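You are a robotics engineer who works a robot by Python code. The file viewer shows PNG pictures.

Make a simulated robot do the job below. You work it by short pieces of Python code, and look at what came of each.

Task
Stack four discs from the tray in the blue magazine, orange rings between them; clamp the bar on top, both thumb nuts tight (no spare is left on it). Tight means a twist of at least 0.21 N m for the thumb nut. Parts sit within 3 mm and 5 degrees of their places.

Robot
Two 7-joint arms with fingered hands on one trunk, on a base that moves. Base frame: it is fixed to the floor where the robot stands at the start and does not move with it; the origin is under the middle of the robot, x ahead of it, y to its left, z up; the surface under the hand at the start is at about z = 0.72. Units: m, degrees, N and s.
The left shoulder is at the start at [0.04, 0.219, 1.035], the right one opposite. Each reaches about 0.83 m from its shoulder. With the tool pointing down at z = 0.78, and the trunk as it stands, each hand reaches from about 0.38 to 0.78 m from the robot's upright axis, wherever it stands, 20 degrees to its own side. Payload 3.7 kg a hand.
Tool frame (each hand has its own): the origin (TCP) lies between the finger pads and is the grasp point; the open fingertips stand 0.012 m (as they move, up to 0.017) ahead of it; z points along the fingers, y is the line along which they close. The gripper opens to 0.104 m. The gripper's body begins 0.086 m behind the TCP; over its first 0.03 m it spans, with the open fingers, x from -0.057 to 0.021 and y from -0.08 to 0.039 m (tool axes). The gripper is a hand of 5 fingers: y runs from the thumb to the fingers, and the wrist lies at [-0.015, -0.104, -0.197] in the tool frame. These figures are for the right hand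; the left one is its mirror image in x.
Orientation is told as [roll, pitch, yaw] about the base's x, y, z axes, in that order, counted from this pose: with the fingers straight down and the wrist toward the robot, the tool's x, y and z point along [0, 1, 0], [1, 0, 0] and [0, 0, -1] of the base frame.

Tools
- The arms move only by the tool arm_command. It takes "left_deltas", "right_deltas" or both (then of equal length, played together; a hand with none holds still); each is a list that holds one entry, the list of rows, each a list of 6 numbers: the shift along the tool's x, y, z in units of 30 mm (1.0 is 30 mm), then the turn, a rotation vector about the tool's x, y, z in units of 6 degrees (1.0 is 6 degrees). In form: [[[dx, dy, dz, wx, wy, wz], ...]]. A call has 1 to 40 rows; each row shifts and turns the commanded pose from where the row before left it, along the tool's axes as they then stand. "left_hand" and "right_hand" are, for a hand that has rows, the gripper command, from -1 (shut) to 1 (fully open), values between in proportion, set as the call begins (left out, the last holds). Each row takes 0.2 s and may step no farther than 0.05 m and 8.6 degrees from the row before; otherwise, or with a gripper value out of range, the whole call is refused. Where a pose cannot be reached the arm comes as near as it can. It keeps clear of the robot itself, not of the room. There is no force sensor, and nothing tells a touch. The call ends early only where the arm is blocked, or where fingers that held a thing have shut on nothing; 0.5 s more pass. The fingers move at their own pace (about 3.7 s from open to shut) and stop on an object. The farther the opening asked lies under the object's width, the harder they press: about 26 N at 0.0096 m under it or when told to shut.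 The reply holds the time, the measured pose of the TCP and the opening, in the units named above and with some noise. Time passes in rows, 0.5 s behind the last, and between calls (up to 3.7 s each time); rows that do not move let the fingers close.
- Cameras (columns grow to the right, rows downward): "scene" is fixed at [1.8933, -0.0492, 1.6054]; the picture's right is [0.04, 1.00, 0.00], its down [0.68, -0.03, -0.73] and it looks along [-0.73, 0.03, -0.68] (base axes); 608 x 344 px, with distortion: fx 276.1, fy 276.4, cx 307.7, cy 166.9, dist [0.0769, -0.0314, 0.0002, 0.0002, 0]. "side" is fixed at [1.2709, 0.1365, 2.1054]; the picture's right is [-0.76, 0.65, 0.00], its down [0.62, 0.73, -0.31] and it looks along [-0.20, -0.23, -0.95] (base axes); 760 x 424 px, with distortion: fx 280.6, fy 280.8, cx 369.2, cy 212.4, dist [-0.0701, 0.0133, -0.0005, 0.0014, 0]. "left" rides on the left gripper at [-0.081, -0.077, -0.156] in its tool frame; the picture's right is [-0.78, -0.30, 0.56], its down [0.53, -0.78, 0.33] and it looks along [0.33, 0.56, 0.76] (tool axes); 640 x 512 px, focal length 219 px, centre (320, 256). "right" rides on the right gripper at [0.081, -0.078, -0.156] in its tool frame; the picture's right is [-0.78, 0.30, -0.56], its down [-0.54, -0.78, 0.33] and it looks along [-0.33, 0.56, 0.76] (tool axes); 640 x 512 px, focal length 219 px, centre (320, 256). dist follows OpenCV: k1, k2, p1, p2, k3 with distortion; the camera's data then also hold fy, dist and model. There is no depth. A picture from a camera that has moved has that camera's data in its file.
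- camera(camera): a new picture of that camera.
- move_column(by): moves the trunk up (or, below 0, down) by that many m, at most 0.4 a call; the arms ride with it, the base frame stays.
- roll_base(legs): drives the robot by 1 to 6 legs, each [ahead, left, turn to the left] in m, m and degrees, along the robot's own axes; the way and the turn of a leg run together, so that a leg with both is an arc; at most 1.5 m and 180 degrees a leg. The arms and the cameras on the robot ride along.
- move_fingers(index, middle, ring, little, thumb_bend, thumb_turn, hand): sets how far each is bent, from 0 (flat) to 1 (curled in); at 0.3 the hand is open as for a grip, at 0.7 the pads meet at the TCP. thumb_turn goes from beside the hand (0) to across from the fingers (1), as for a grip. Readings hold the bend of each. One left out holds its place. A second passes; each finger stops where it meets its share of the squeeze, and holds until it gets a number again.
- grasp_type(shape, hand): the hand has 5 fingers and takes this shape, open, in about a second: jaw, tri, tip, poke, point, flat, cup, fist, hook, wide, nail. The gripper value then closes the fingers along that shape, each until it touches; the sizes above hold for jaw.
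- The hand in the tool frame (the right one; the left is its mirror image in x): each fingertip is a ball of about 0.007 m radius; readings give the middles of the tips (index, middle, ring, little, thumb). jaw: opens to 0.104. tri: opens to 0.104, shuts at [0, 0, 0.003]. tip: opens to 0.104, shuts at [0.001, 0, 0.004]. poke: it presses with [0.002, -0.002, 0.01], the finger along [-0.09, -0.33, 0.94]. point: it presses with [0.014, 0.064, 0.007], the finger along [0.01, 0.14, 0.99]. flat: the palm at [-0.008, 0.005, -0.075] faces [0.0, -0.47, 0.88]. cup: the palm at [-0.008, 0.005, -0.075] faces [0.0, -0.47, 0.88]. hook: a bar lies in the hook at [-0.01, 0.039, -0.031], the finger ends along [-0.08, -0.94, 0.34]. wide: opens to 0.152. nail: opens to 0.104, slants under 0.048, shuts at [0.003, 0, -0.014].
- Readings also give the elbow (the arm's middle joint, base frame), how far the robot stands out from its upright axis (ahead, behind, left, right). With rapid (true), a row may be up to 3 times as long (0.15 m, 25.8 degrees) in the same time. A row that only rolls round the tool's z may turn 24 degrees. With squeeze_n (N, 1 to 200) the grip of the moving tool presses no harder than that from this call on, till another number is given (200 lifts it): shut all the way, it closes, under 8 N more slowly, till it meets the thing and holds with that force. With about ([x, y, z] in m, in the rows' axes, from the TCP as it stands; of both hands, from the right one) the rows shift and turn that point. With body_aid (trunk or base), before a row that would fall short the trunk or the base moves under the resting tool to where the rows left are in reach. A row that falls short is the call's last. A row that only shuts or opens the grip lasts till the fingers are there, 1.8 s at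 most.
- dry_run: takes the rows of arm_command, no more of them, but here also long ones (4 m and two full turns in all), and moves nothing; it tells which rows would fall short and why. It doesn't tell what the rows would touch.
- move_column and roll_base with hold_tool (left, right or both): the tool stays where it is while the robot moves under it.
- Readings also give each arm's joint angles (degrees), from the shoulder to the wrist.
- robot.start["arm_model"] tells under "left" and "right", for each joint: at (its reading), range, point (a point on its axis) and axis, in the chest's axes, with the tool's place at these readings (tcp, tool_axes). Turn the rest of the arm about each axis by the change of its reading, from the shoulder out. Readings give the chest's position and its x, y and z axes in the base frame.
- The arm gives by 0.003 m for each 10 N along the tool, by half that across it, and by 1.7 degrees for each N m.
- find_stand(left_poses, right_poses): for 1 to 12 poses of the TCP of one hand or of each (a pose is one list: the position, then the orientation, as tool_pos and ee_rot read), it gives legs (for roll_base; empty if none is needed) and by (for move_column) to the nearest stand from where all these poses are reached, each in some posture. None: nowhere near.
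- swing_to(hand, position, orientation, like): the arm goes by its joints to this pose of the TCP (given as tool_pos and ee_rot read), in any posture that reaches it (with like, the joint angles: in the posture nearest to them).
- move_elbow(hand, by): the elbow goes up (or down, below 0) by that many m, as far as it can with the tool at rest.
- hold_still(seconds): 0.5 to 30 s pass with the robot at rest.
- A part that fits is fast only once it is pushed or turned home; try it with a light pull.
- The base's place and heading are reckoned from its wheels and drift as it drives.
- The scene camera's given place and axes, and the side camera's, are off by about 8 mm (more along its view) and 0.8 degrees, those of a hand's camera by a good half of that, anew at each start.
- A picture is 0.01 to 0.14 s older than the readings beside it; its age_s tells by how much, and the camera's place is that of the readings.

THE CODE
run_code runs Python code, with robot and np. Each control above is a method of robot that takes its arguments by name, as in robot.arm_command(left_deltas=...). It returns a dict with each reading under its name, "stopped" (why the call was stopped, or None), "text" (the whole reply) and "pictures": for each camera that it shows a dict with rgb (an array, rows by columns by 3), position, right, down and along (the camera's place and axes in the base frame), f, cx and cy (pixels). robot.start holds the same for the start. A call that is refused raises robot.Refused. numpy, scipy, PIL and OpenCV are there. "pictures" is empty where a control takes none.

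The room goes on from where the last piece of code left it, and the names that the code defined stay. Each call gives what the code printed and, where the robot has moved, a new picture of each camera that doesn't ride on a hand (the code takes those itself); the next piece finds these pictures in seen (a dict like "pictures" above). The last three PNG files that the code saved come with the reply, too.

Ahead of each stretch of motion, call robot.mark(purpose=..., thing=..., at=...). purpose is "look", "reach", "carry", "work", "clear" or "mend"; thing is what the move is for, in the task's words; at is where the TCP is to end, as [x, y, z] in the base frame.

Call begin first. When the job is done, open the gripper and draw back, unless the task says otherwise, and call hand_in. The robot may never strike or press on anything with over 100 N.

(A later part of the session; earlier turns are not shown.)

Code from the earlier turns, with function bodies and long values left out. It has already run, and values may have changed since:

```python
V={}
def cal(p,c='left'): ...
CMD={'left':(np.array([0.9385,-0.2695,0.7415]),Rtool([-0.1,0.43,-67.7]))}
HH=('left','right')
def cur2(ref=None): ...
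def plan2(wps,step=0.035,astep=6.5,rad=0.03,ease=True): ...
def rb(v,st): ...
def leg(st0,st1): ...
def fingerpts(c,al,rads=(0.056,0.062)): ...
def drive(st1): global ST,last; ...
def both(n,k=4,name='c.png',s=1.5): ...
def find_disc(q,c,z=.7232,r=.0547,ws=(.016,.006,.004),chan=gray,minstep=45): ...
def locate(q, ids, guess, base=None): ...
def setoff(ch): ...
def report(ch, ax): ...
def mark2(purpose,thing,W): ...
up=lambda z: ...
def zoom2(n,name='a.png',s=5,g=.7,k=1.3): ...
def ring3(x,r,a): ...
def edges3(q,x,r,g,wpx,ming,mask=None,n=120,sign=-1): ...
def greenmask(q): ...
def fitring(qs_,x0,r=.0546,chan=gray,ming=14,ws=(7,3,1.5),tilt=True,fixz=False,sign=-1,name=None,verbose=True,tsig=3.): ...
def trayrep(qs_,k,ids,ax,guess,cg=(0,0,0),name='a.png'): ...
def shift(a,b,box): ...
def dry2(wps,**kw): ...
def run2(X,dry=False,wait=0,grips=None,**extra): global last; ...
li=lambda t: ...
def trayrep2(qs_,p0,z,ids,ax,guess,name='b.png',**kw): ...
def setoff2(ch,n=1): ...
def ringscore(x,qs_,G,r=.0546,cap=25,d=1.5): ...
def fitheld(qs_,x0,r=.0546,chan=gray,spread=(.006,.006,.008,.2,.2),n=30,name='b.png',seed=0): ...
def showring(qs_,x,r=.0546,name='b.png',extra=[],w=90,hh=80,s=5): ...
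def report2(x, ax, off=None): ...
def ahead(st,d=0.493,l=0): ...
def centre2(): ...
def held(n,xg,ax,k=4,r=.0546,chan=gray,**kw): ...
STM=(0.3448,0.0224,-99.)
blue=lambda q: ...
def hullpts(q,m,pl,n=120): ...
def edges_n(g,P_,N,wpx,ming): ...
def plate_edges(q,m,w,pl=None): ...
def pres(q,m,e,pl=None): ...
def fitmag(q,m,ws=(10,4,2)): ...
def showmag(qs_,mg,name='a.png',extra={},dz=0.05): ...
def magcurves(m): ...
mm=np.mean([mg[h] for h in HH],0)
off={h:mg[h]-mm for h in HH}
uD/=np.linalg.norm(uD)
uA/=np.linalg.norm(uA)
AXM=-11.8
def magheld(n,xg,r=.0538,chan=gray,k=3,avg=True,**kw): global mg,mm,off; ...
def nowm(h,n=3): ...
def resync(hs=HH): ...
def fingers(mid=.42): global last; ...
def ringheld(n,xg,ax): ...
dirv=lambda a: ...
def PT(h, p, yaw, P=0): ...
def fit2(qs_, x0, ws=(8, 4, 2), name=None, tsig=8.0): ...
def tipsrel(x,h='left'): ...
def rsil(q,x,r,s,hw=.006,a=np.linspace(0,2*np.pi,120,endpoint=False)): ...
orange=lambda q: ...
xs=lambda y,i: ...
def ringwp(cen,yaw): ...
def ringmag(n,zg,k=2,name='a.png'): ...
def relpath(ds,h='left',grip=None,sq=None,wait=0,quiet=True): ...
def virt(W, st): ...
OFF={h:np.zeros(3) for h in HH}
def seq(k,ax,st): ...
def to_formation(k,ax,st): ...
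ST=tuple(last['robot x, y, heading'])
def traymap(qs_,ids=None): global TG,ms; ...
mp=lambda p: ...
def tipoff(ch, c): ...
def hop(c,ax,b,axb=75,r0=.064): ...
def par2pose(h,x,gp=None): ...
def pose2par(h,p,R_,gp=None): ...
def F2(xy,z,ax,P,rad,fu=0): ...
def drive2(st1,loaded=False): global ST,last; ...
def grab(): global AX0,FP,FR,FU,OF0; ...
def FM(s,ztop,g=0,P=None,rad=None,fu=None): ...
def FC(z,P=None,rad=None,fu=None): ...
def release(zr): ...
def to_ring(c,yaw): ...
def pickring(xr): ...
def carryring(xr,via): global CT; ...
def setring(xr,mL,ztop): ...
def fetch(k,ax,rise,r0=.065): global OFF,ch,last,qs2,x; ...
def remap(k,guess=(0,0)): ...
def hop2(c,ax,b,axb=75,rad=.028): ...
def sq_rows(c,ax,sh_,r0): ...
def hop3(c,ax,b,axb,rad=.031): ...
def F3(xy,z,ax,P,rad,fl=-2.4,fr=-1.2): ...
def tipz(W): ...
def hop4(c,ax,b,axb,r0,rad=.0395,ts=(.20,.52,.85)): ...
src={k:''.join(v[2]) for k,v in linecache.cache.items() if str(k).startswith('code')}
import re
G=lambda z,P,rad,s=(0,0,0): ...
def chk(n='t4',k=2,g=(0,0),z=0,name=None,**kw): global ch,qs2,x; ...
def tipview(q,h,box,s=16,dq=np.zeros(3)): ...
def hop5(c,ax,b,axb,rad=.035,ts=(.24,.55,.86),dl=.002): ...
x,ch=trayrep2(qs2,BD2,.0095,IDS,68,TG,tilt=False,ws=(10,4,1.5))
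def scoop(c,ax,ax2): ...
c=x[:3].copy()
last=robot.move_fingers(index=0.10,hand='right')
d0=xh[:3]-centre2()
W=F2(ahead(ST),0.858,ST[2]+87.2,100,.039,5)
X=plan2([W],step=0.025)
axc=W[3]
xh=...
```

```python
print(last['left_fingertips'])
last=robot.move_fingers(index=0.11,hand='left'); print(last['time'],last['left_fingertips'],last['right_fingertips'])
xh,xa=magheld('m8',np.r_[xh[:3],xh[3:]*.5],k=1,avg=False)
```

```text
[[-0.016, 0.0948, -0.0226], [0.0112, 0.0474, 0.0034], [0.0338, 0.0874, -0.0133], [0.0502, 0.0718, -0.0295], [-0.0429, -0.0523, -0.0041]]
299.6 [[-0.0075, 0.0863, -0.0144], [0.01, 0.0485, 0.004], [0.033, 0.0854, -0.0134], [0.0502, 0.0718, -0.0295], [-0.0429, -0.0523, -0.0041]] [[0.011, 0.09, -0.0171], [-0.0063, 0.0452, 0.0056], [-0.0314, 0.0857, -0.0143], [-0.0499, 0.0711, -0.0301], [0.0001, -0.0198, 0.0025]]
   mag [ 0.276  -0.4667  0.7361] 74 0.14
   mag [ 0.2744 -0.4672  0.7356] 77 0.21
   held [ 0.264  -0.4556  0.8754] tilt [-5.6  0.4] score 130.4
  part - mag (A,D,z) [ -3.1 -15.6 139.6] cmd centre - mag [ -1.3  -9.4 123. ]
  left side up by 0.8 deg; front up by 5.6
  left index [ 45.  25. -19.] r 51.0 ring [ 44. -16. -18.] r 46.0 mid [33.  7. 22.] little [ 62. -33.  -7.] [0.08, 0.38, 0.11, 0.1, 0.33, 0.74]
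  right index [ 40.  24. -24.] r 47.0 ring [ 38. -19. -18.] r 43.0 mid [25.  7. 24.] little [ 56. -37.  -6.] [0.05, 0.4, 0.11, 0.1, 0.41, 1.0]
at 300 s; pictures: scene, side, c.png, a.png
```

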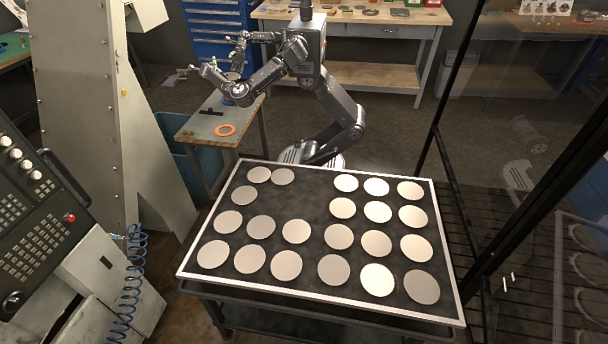

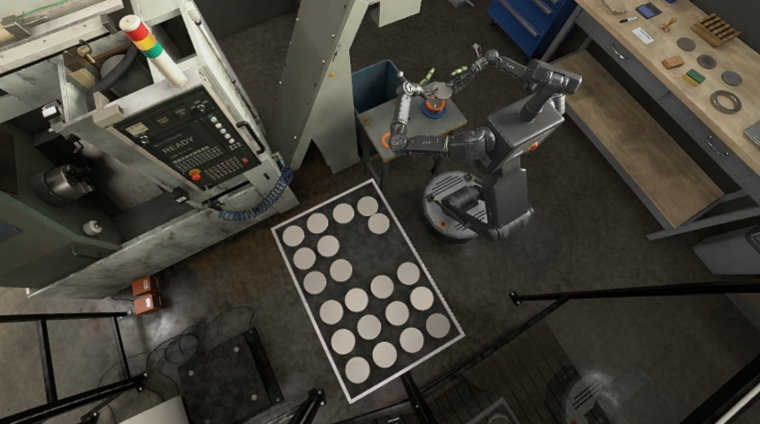

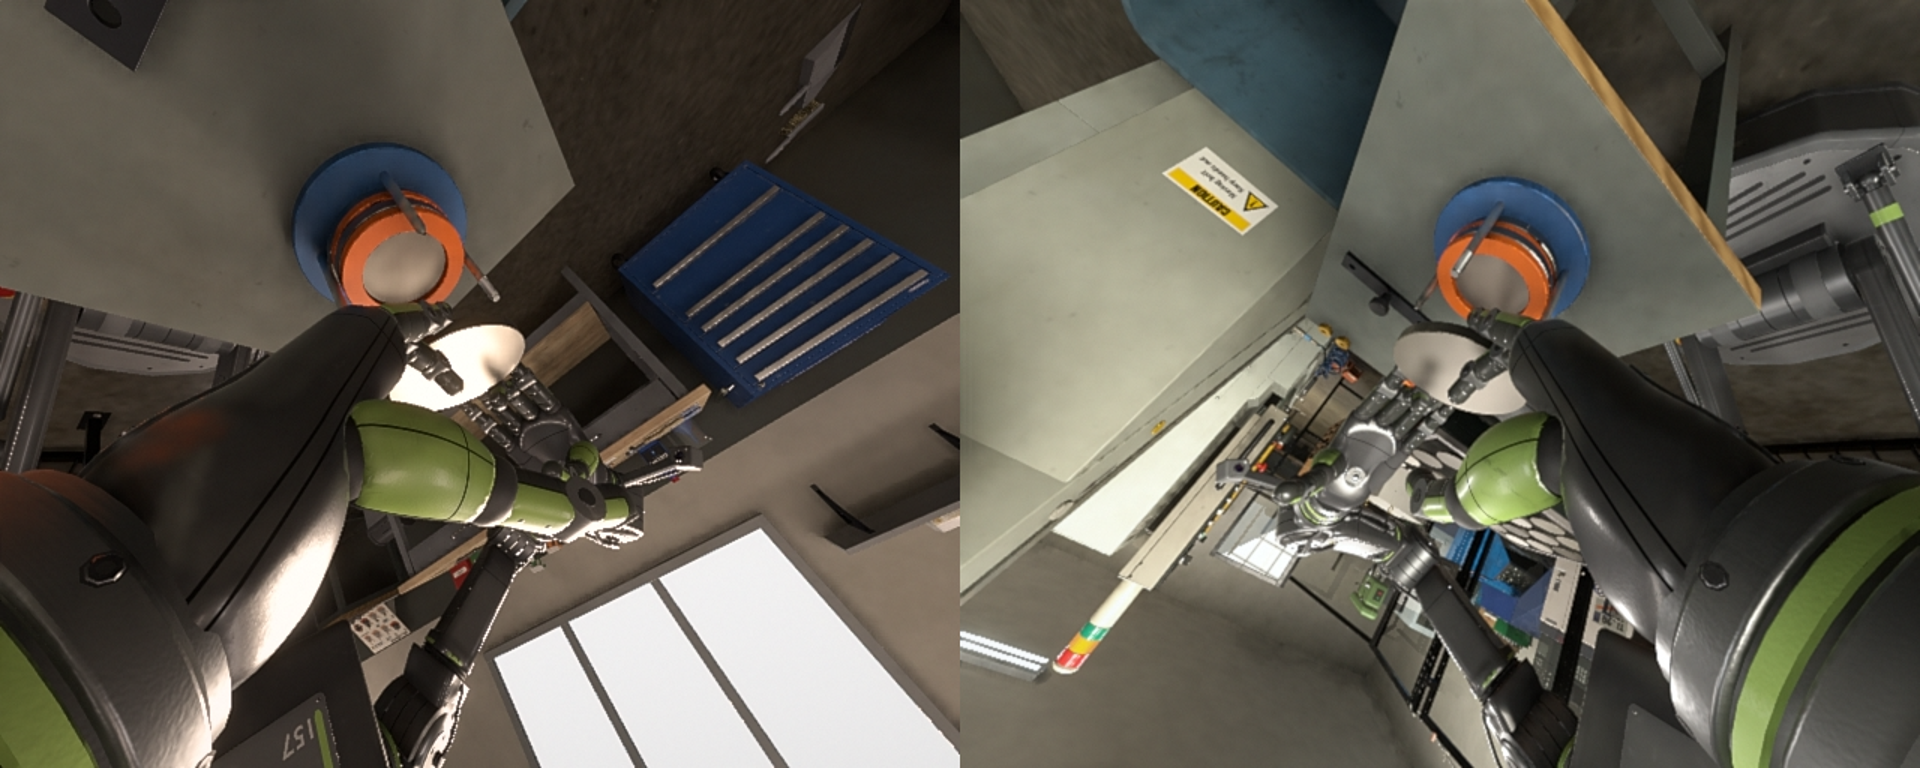

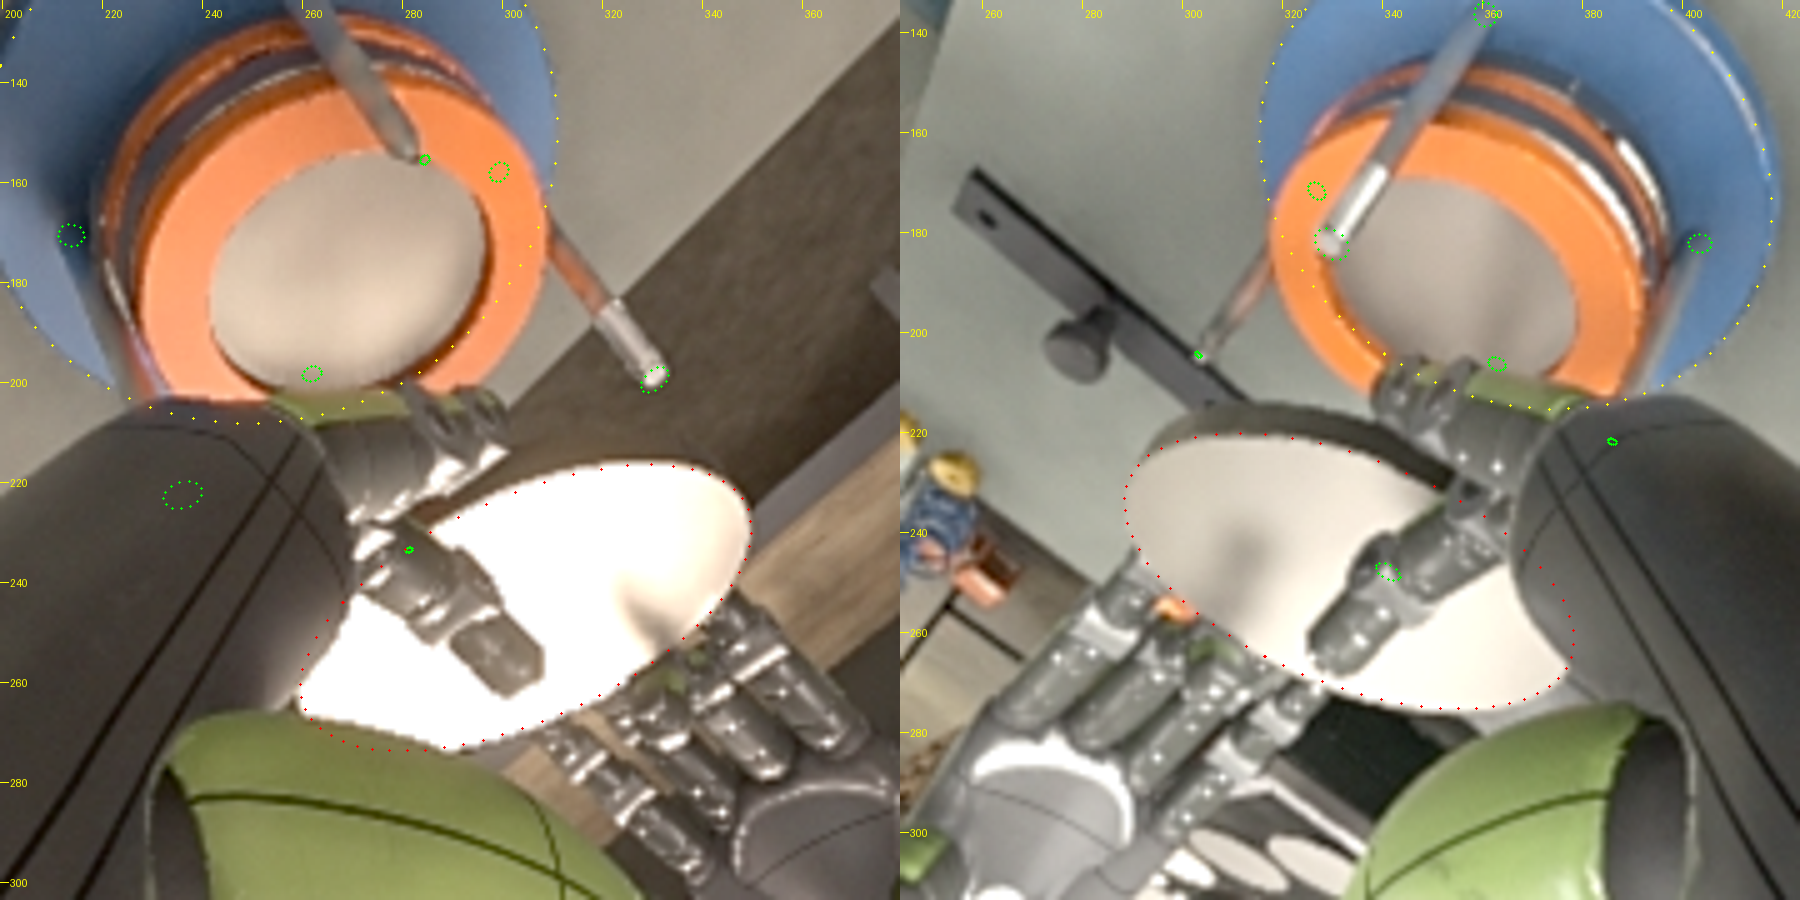

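```python
grab(); fM=dirv(AXM-90); dd=xh[:3]-centre2()+.0015*fM; print(dd); FU=0
X=list(plan2([FM(.012,.113,5)],step=.014,ease=False))
if run2(X,dry=True):
    mark2('carry','disc',X[-1]); run2(X)
    xh,xa=magheld('m9',np.r_[mm+.012*uD+up(.113),0,0],k=1,avg=False)
    if np.degrees(np.hypot(*xh[3:]))<3:
        dd=.3*dd+.7*(xh[:3]-centre2())
        X=[FM(.012,.107,5),FM(.012,.099,5),FM(.012,.0935,5),FM(.008,.093,3),FM(.003,.093,1),FM(0,.0925,0)]
        mark2('carry','disc',X[-1]); run2(X); xh,xa=magheld('m9',mm+up(.0925),k=1,avg=False)
```

```text
formation 0.0401 99.9 5.0 [-0.3 -1.1  1.7]
[-0.0052  0.0027  0.0166]
3 max step 14.4 2.2 every row is in reach
t 300.9 rows 3 stop None {}
  left err mm [-2.1 -2.1 -0.9] deg [-0.39 -0.47  0.41] mid [ 0.3132 -0.4923  0.8728] ring [ 0.3295 -0.4724  0.8345] q [58, 38, -59, 73, -56, 71, -78] el z 0.9899
  right err mm [-1.7  0.7  0.7] deg [-0.23 -0.21  0.22] mid [ 0.2569 -0.4735  0.8739] ring [ 0.2543 -0.445   0.8324] q [48, 39, -52, 93, -74, 55, -55] el z 0.9533
   mag [ 0.2754 -0.4659  0.7367] 67 0.18
   mag [ 0.2757 -0.4658  0.7359] 75 0.19
   held [ 0.2846 -0.4744  0.851 ] tilt [ 1.  -0.8] score 121.9
  part - mag (A,D,z) [  2.9  12.1 114.7] cmd centre - mag [ 1.9 17.8 95.9]
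  left side up by 0.4 deg; front up by -1.2
  left index [ 44.  27. -19.] r 51.0 ring [ 42. -14. -18.] r 45.0 mid [33.  9. 21.] little [ 61. -31.  -9.] [0.09, 0.39, 0.12, 0.1, 0.33, 0.75]
  right index [ 41.  23. -22.] r 47.0 ring [ 38. -19. -18.] r 42.0 mid [27.  7. 24.] little [ 58. -36.  -8.] [0.06, 0.4, 0.12, 0.1, 0.42, 1.0]
t 303.1 rows 6 stop None {}
  left err mm [-0.2 -2.1 -1.4] deg [-0.16 -0.37  0.58] mid [ 0.3085 -0.482   0.8506] ring [ 0.3218 -0.4586  0.8111] q [54, 40, -60, 81, -59, 62, -75] el z 0.9731
  right err mm [-0.7 -1.3  1.3] deg [-0.5  -0.26  0.52] mid [ 0.2492 -0.4684  0.853 ] ring [ 0.2426 -0.442   0.8108] q [47, 38, -51, 86, -69, 61, -65] el z 0.9531
   mag [ 0.2774 -0.466   0.7351] 66 0.14
   mag [ 0.2766 -0.4662  0.7353] 71 0.14
   held [ 0.2768 -0.4665  0.829 ] tilt [0.6 0.5] score 127.6
  part - mag (A,D,z) [-0.3  0.2 93.8] cmd centre - mag [-0.9  4.5 75.5]
  left side up by -0.6 deg; front up by -0.4
  left index [ 42.  25. -17.] r 49.0 ring [ 42. -17. -17.] r 45.0 mid [34.  9. 22.] little [ 61. -32.  -7.] [0.1, 0.4, 0.11, 0.1, 0.33, 0.74]
  right index [ 39.  21. -21.] r 44.0 ring [ 38. -17. -19.] r 42.0 mid [27.  7. 24.] little [ 57. -36.  -8.] [0.09, 0.4, 0.11, 0.1, 0.43, 1.0]
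at 303 s; pictures: scene, side, c.png, a.png
```

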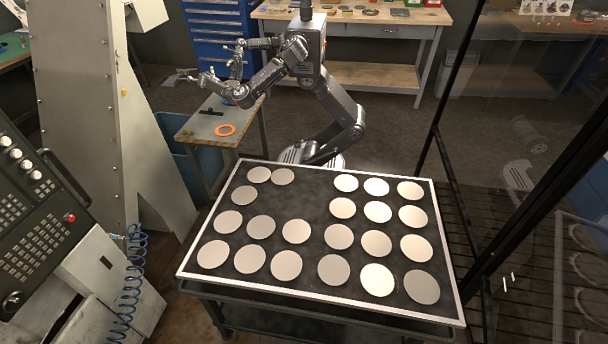

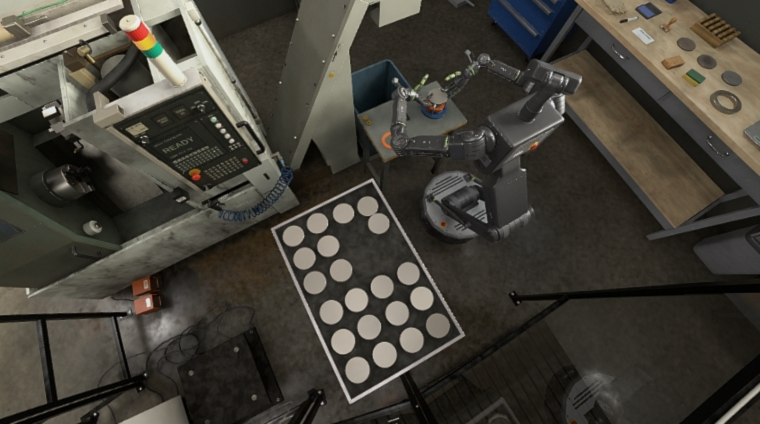

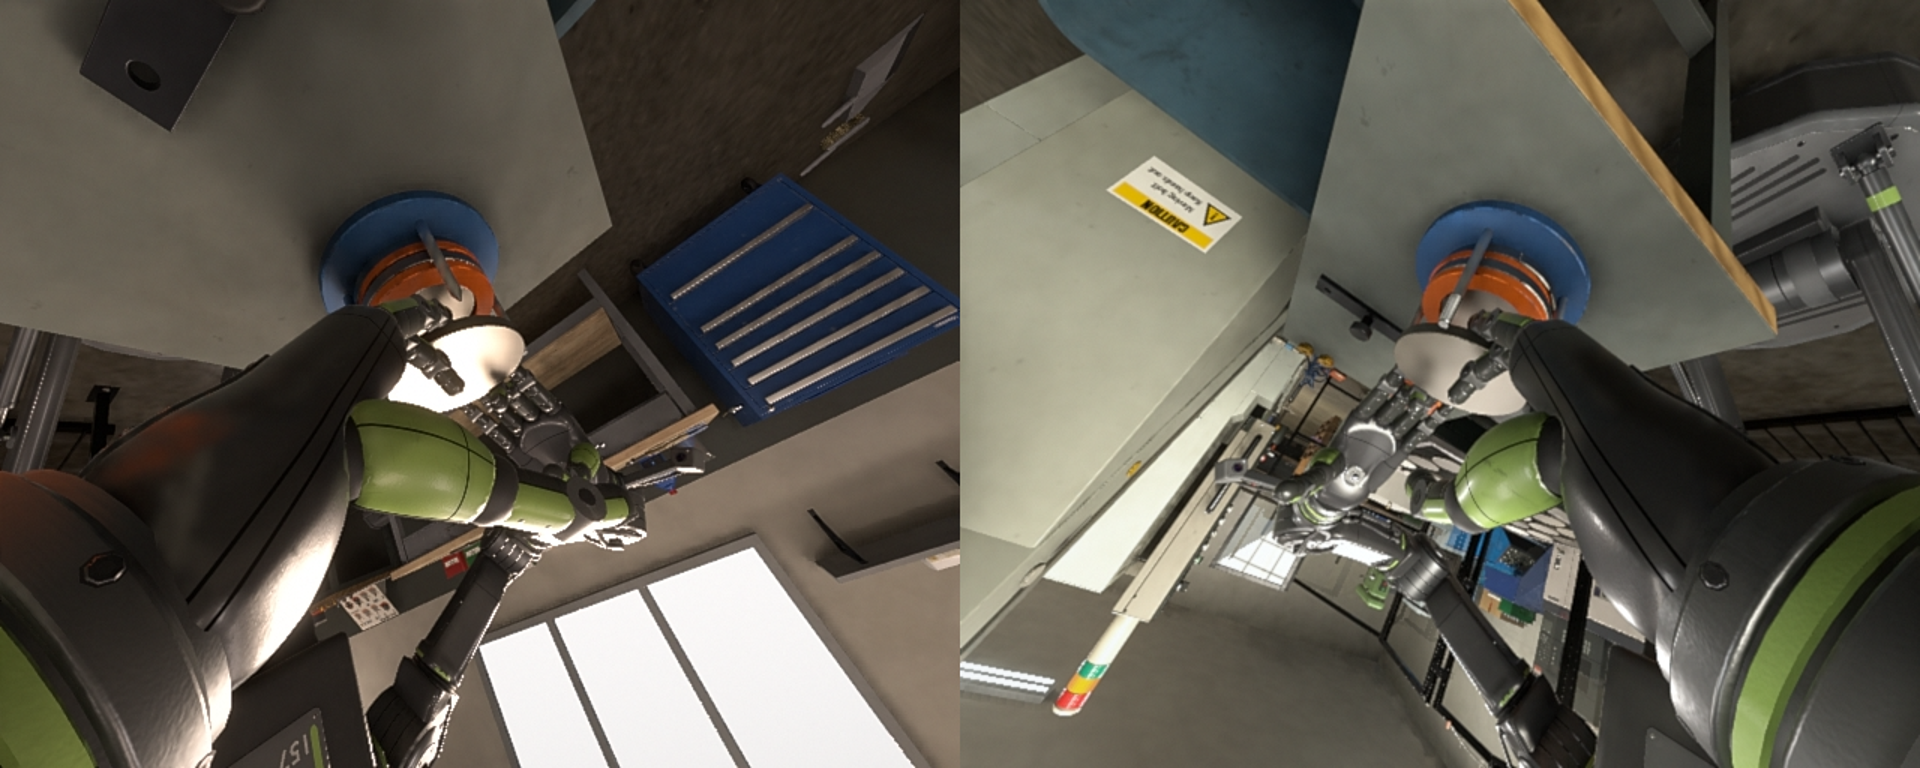

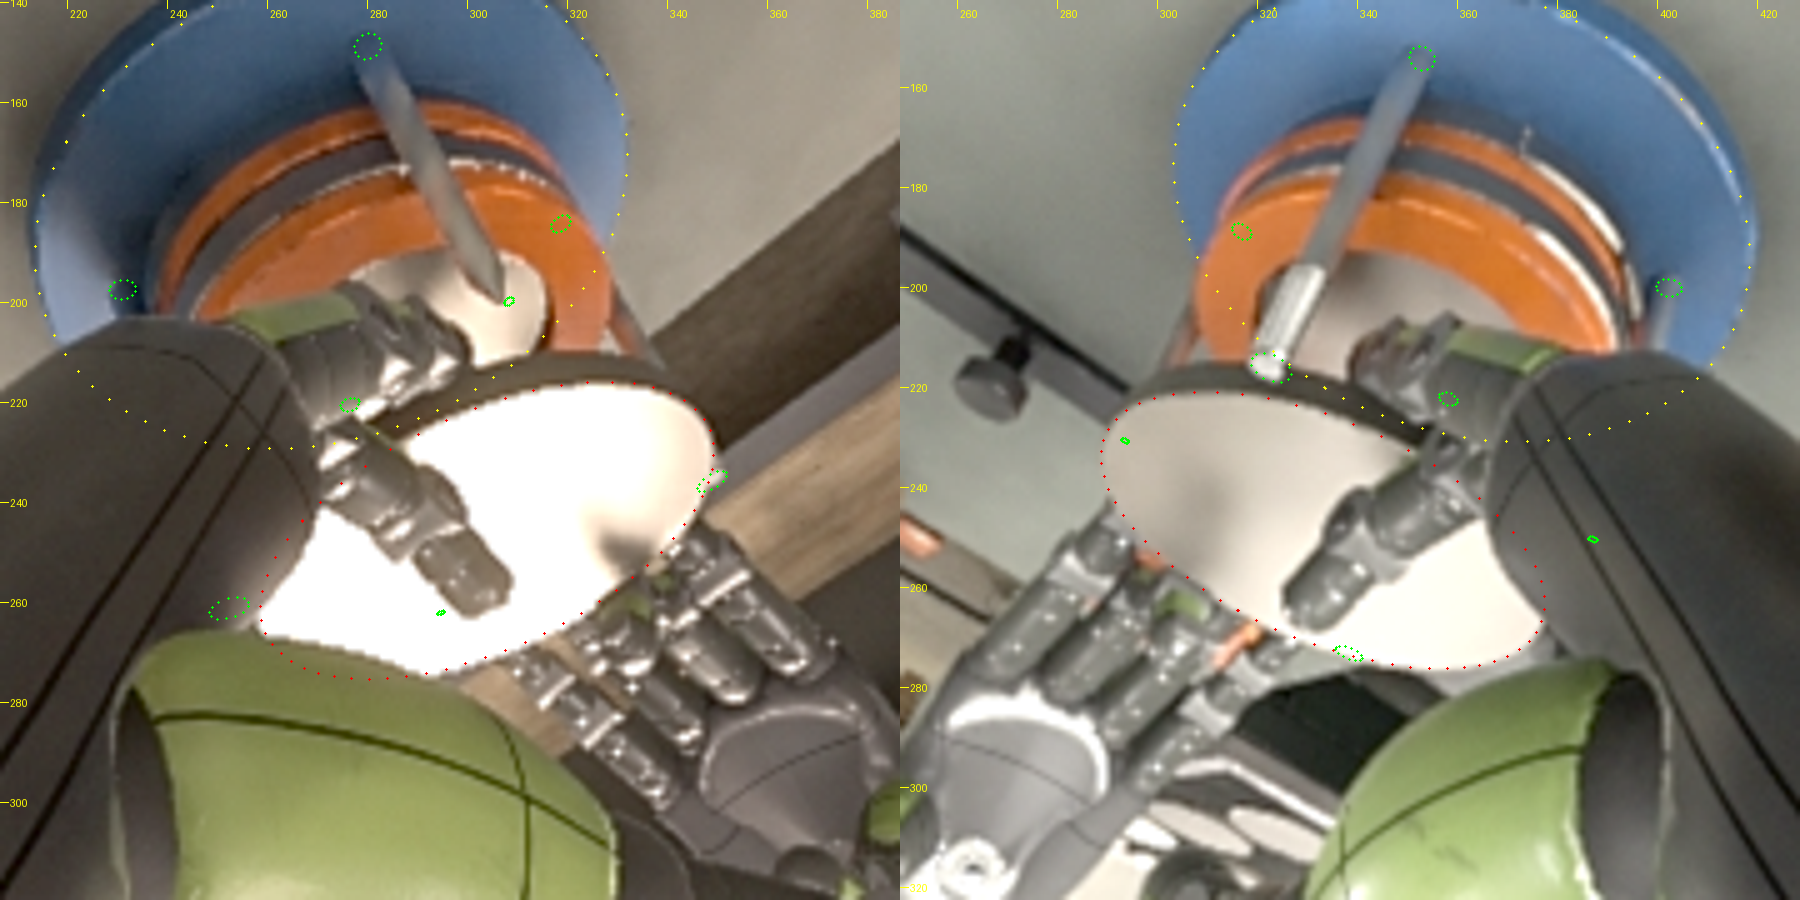

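```python
cc=centre2()-0.6*(xh[:3]-mm)*[1,1,0]; zoff=xh[2]-centre2()[2]
X=[FC(z-zoff) for z in(.091,.086,.081,.075,.069,.0665)]
mark2('carry','disc',X[-1]); run2(X); xh,xa=magheld('m10',mm+up(.0665),k=1,avg=False)
```

```text
t 304.9 rows 6 stop None {}
  left err mm [-0.5 -2.7 -1. ] deg [-0.29 -0.35  0.72] mid [ 0.3071 -0.4744  0.8238] ring [ 0.3217 -0.4567  0.7858] q [51, 39, -60, 78, -59, 62, -78] el z 0.9665
  right err mm [-1.7 -1.1  0.1] deg [-0.44 -0.41  0.33] mid [ 0.2481 -0.4679  0.826 ] ring [ 0.2421 -0.4405  0.7831] q [45, 36, -52, 84, -70, 60, -69] el z 0.937
   mag [ 0.2765 -0.4665  0.7353] 60 0.07
   mag [ 0.2748 -0.4659  0.7356] 62 0.14
   held [ 0.2756 -0.466   0.8027] tilt [ 0.5 -0.1] score 124.7
  part - mag (A,D,z) [ 0.1 -0.2 67.2] cmd centre - mag [ 0.5  5.  47.9]
  left side up by -0.0 deg; front up by -0.6
  left index [ 43.  25. -17.] r 50.0 ring [ 42. -19. -17.] r 46.0 mid [32.  1. 21.] little [ 61. -32.  -9.] [0.11, 0.38, 0.12, 0.1, 0.33, 0.75]
  right index [ 38.  21. -24.] r 44.0 ring [ 37. -18. -20.] r 41.0 mid [26.  7. 23.] little [ 57. -36. -10.] [0.07, 0.41, 0.13, 0.1, 0.42, 1.0]
at 305 s; pictures: scene, side, c.png, a.png
```

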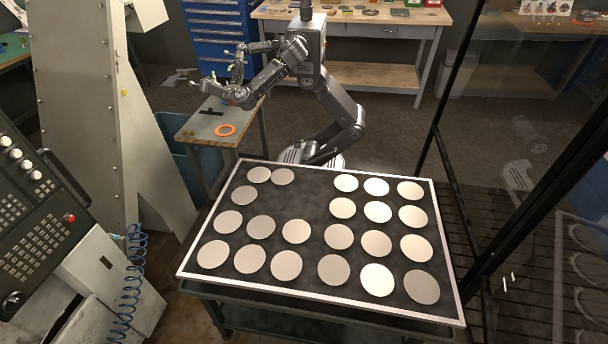

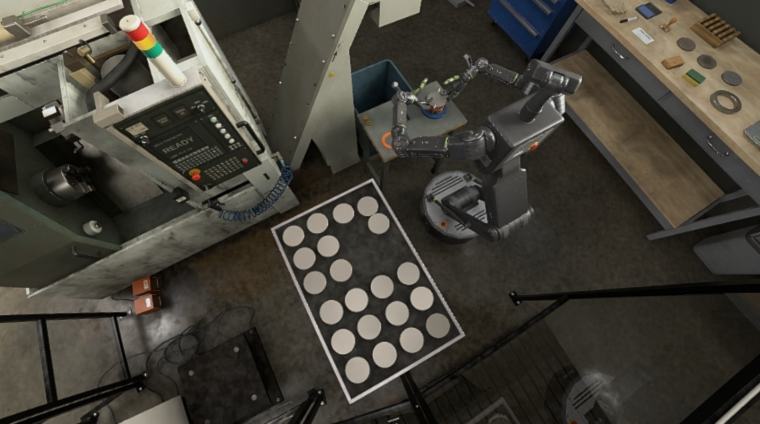

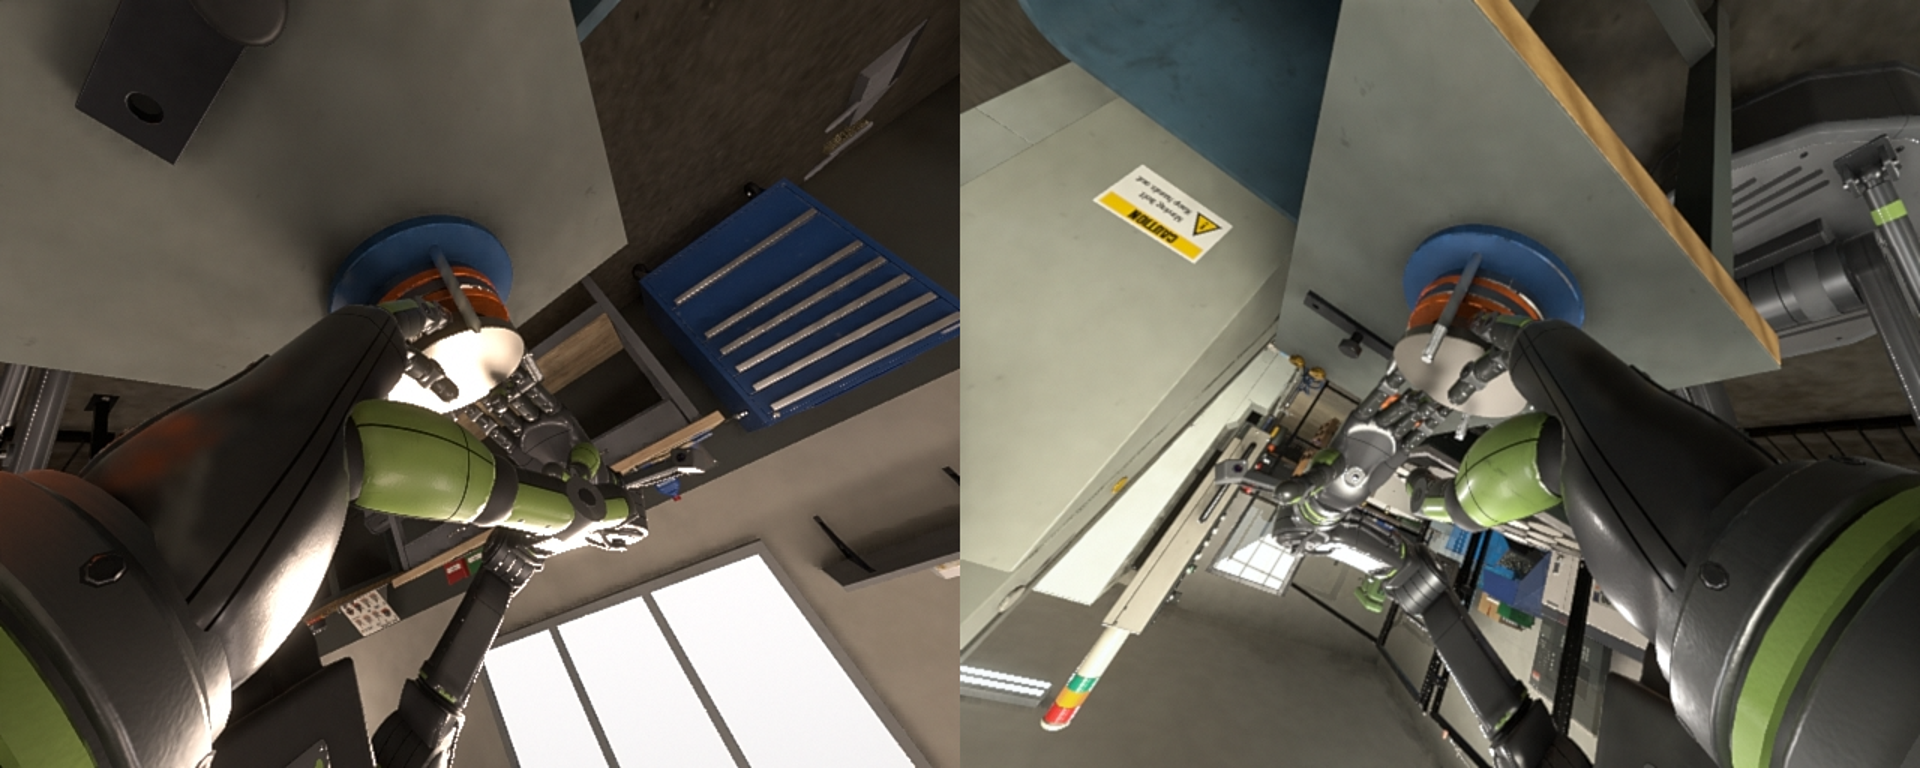

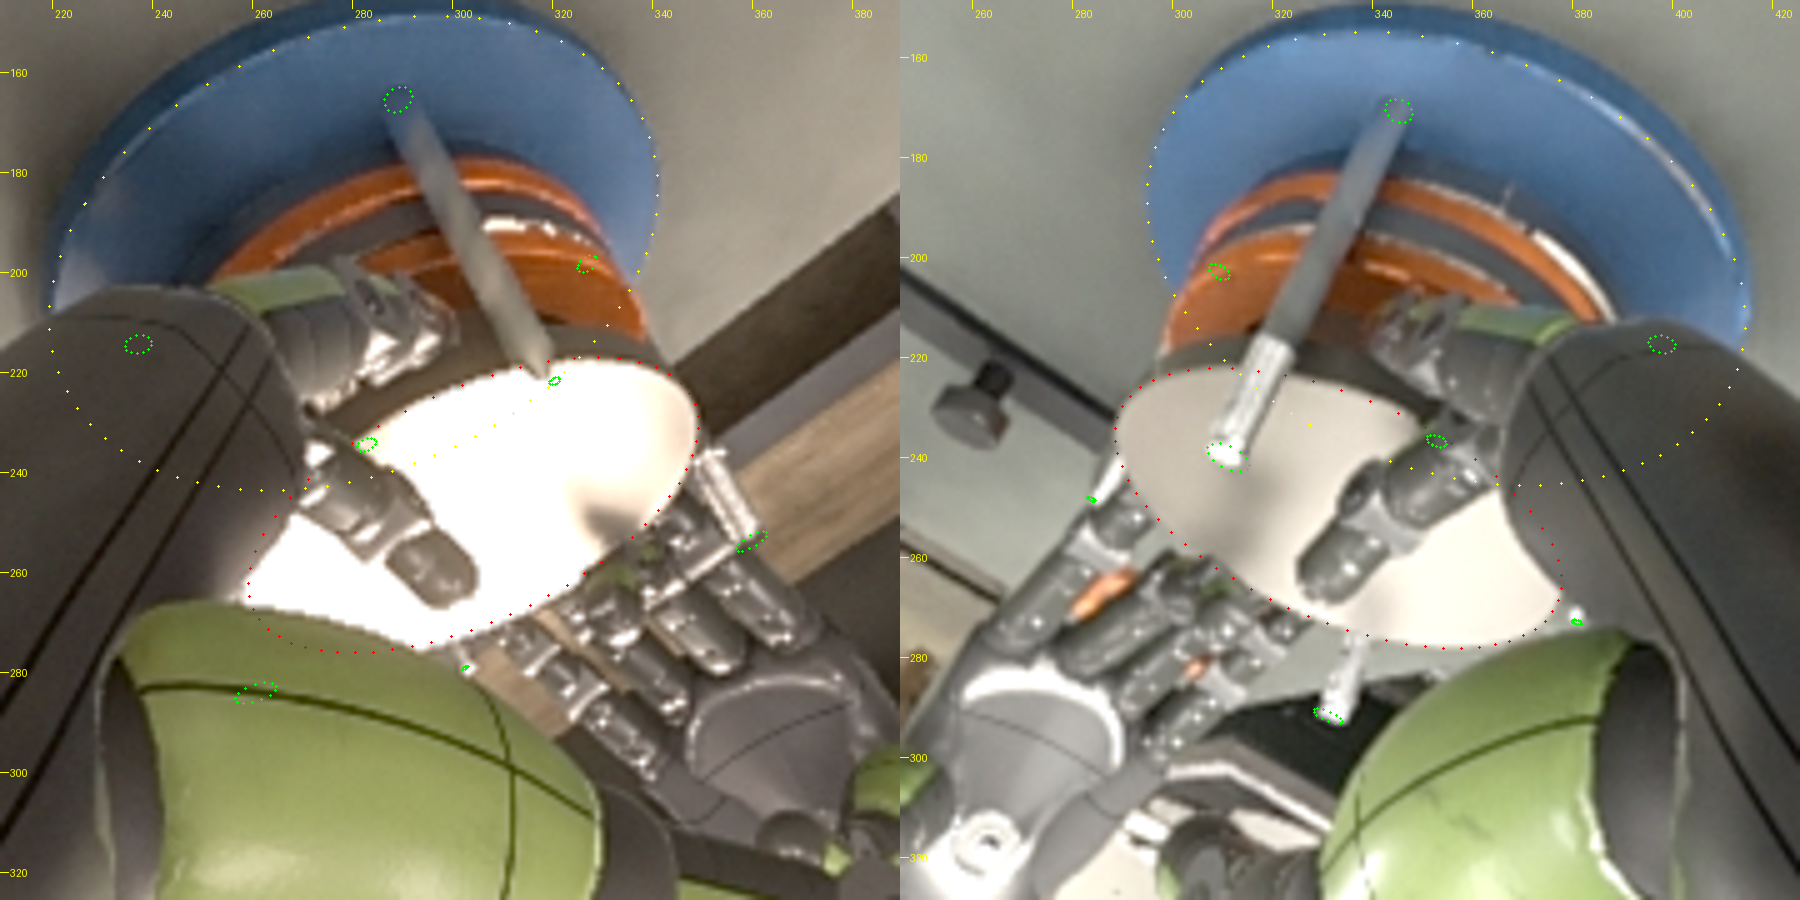

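```python
cc=cc-0.002*dirv(AXM); OFF['left'][2]-=.001; OFF['right'][2]+=.001
X=release(.0371); X+=[FC(z,75,FR+.035,FU*(1-t)) for z,t in((.056,.1),(.082,.4),(.106,.8),(.122,1))]
if run2(X,dry=True):
    mark2('clear','disc',X[-1]); run2(X); xh,xa=magheld('m12',np.r_[mm+up(.047),0,0],k=2,avg=False,spread=(.002,.002,.004,.06,.06))
for i in range(112,118): print('---',i); print(re.sub(r'(?ms)^def .*?(?=^\S)','',src['code%d'%i]+'\n#'))
```

```text
11 max step 26.0 4.0 every row is in reach
t 307.7 rows 11 stop None {}
  left err mm [ 0.5 -0.5  0.3] deg [ 0.22 -0.45  0.4 ] mid [ 0.3242 -0.4808  0.8885] ring [ 0.351  -0.465   0.8598] q [72, 40, -69, 90, -76, 72, -48] el z 1.0464
  right err mm [-0.2 -0.2  3.8] deg [-0.01 -0.42  0.36] mid [ 0.2315 -0.4632  0.8943] ring [ 0.2102 -0.4343  0.8622] q [67, 37, -61, 93, -84, 75, -39] el z 1.0241
   mag [ 0.2772 -0.4663  0.7367] 62 0.1
   mag [ 0.2744 -0.4656  0.7396] 64 0.16
   held [ 0.2765 -0.4683  0.7731] tilt [-14.8   6.2] score 60.1
  part - mag (A,D,z) [-0.7  2.3 35. ] cmd centre - mag [ -1.2   3.8 119.3]
  left side up by -3.0 deg; front up by 15.8
  left index [61. 40. 89.] r 73.0 ring [66.  7. 93.] r 66.0 mid [ 42.  34. 114.] little [ 81.  -7. 114.] [0.16, 0.38, 0.14, 0.1, 0.33, 0.72]
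  right index [75. 40. 76.] r 85.0 ring [75.  4. 86.] r 75.0 mid [ 50.  36. 112.] little [ 92. -10. 107.] [0.13, 0.4, 0.13, 0.1, 0.47, 1.0]
--- 112
mm[2]=0.7362; sh=mm-M0; RP={k:np.r_[PAR['R%d'%k],.729]+sh+[0.001,0.001,0] for k in range(3)}
yaw=-90; c=RP[2]; X=to_ring(c,yaw)
if run2(X,dry=True):
    mark2('reach','orange ring',X[-1]); last=robot.grasp_type(shape='nail',hand='left')
    run2(X,grips={'left':gj(0.028)}); print(last['left_fingertips'],last['left_gripper_width'])
    q=cal(shot('left',3)); xr=fit2([q],c,name='a.png'); tipsrel(xr); Image.fromarray(q['rgb']).resize((1280,1024)).save('b.png')
#
--- 113
xr=pickring(xr)
p,R_=now('left')
if (R_.T@(xr[:3]-p))[2]<-.0158:
    rel([0,0,0],n=1,grip=-1,sq=8,wait=1,quiet=True)
    robot.mark(purpose='carry',thing='orange ring',at=[0.248,-0.507,0.757])
    rel([0,0,0.024],n=3,quiet=True)
    q=cal(shot('left',1)); xr=fit2([q],xr[:3]+up(.022),name='a.png',ws=(14,7,3,2)); tipsrel(xr)
#
--- 114
rel([0,0,-0.002],n=1,grip=-1,sq=8,wait=2,quiet=True); print(last['time'],last['left_fingertips'])
if last['left_gripper_width']>0.0125: rel([0,0,0],n=1,grip=-1,quiet=True); print(last['time'],last['left_fingertips'])
xr=fit2([cal(shot('left',1))],xr[:3]); tipsrel(xr)
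robot.mark(purpose='carry',thing='orange ring',at=[0.248,-0.507,0.757])
rel([0,0,0.024],n=3,quiet=True)
q=cal(shot('left',1)); xr=fit2([q],xr[:3]+up(.022),name='a.png',ws=(14,7,3,2)); tipsrel(xr)
#
--- 115
xr,mL=carryring(xr,[.45,-.555,.868])
#
--- 116
xr,mL=setring(xr,mL,.0375)
#
--- 117
q=cal(V['t4R'],'right'); crop(gam(q,.7,1.2),(420,0,640,290),4,'a.png',20)
print(inspect.getsource(onz))
pts=np.array([onz(q,uv,.73) for uv in[(447,0),(578,200),(480,261)]]); print(pts.round(4))
ui=dirv(77.3); uj=dirv(-12.7)
for k in(22,23): print(k,((pts-mp(DP[k]))@np.array([ui,uj]).T*1e3).round(0).tolist())
#
at 308 s; pictures: scene, side, c.png, a.png
```

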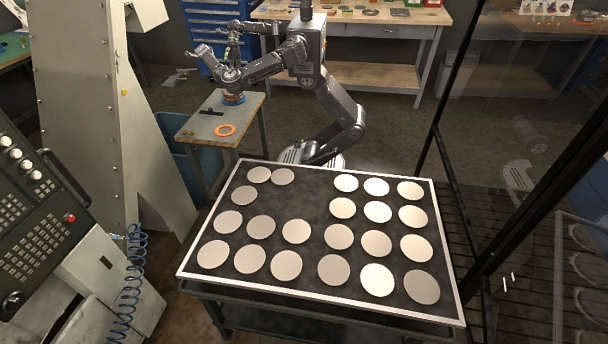

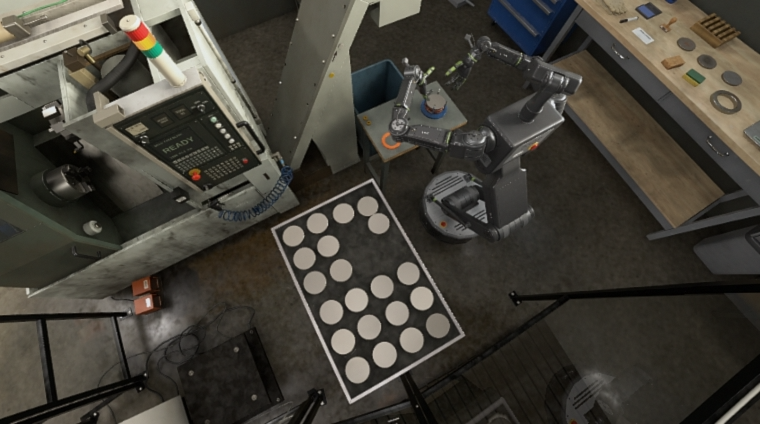

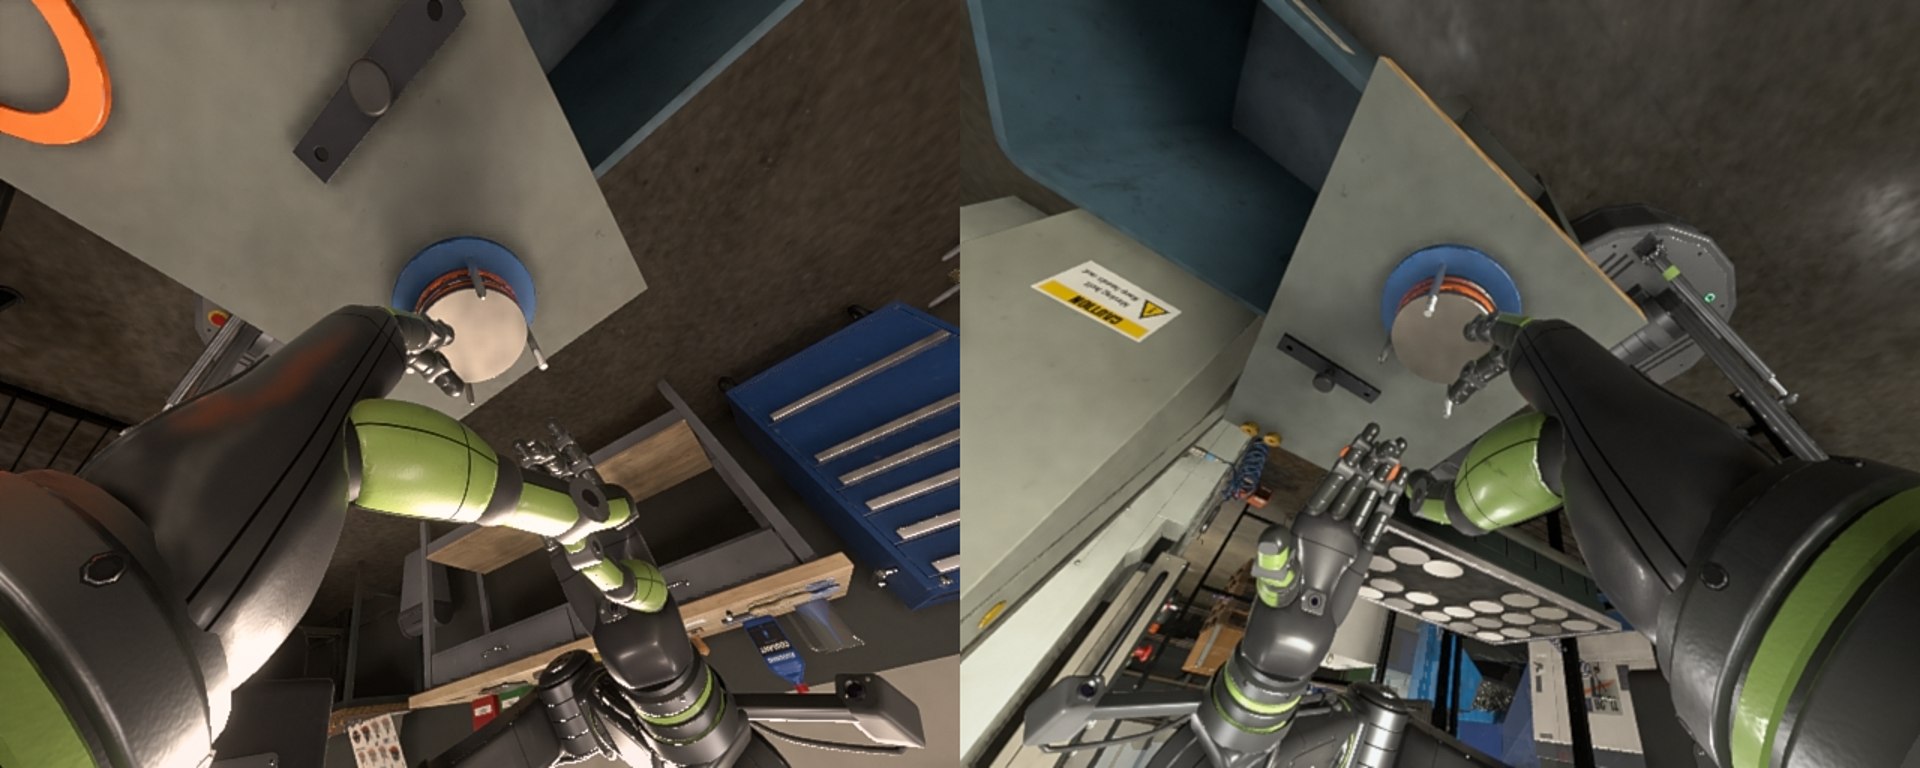

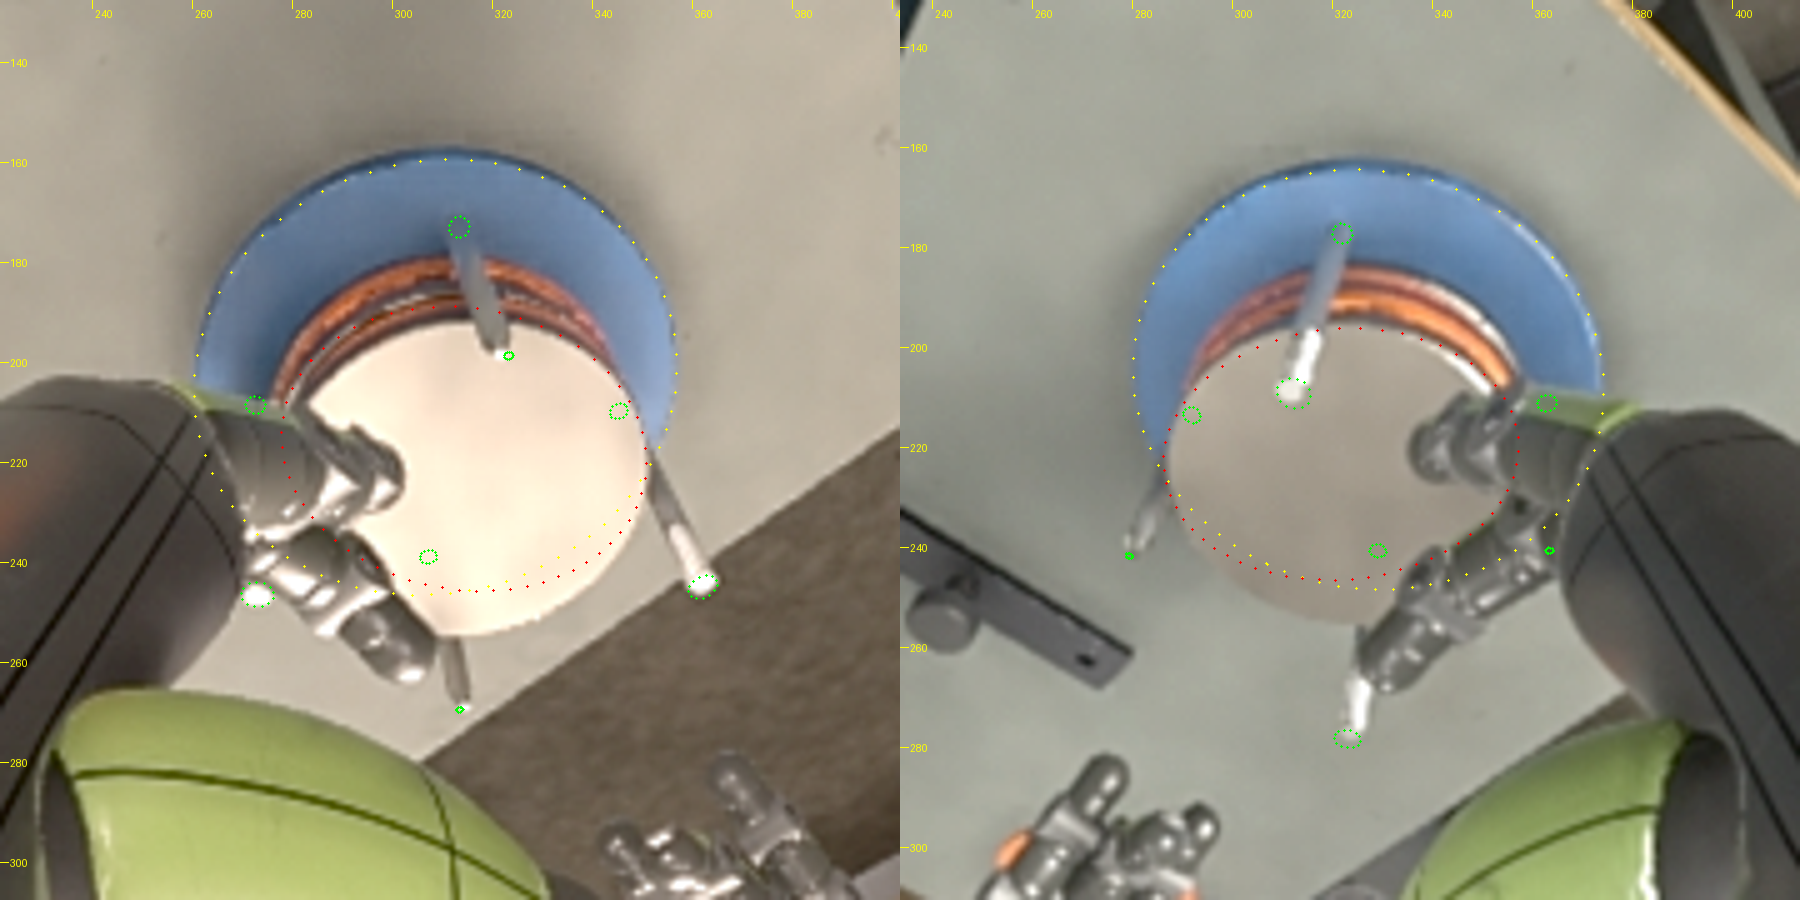

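```python
qs2=(cal(V['m12L'],'left'),cal(V['m12R'],'right')); q2=[dict(q,position=q['position']-off[h]) for h,q in zip(HH,qs2)]
warm=lambda q:(lambda im:im.mean(2)+4*np.clip(im[...,0]-im[...,1],-20,25))(q['rgb'].astype(float))
xd=fitring(q2,mm+up(.047),r=.0538,chan=warm,ws=(3,2,1.5),name='b.png'); d=xd[:3]-mm; print((np.array([d@uA,d@uD,d[2]])*1e3).round(1))
```

```text
ring fit [ 0.275  -0.4659  0.7846] tilt [-0.1  0.5] inliers [81, 47]
[-0.6 -0.4 46.4]
at 308 s; pictures: b.png
```

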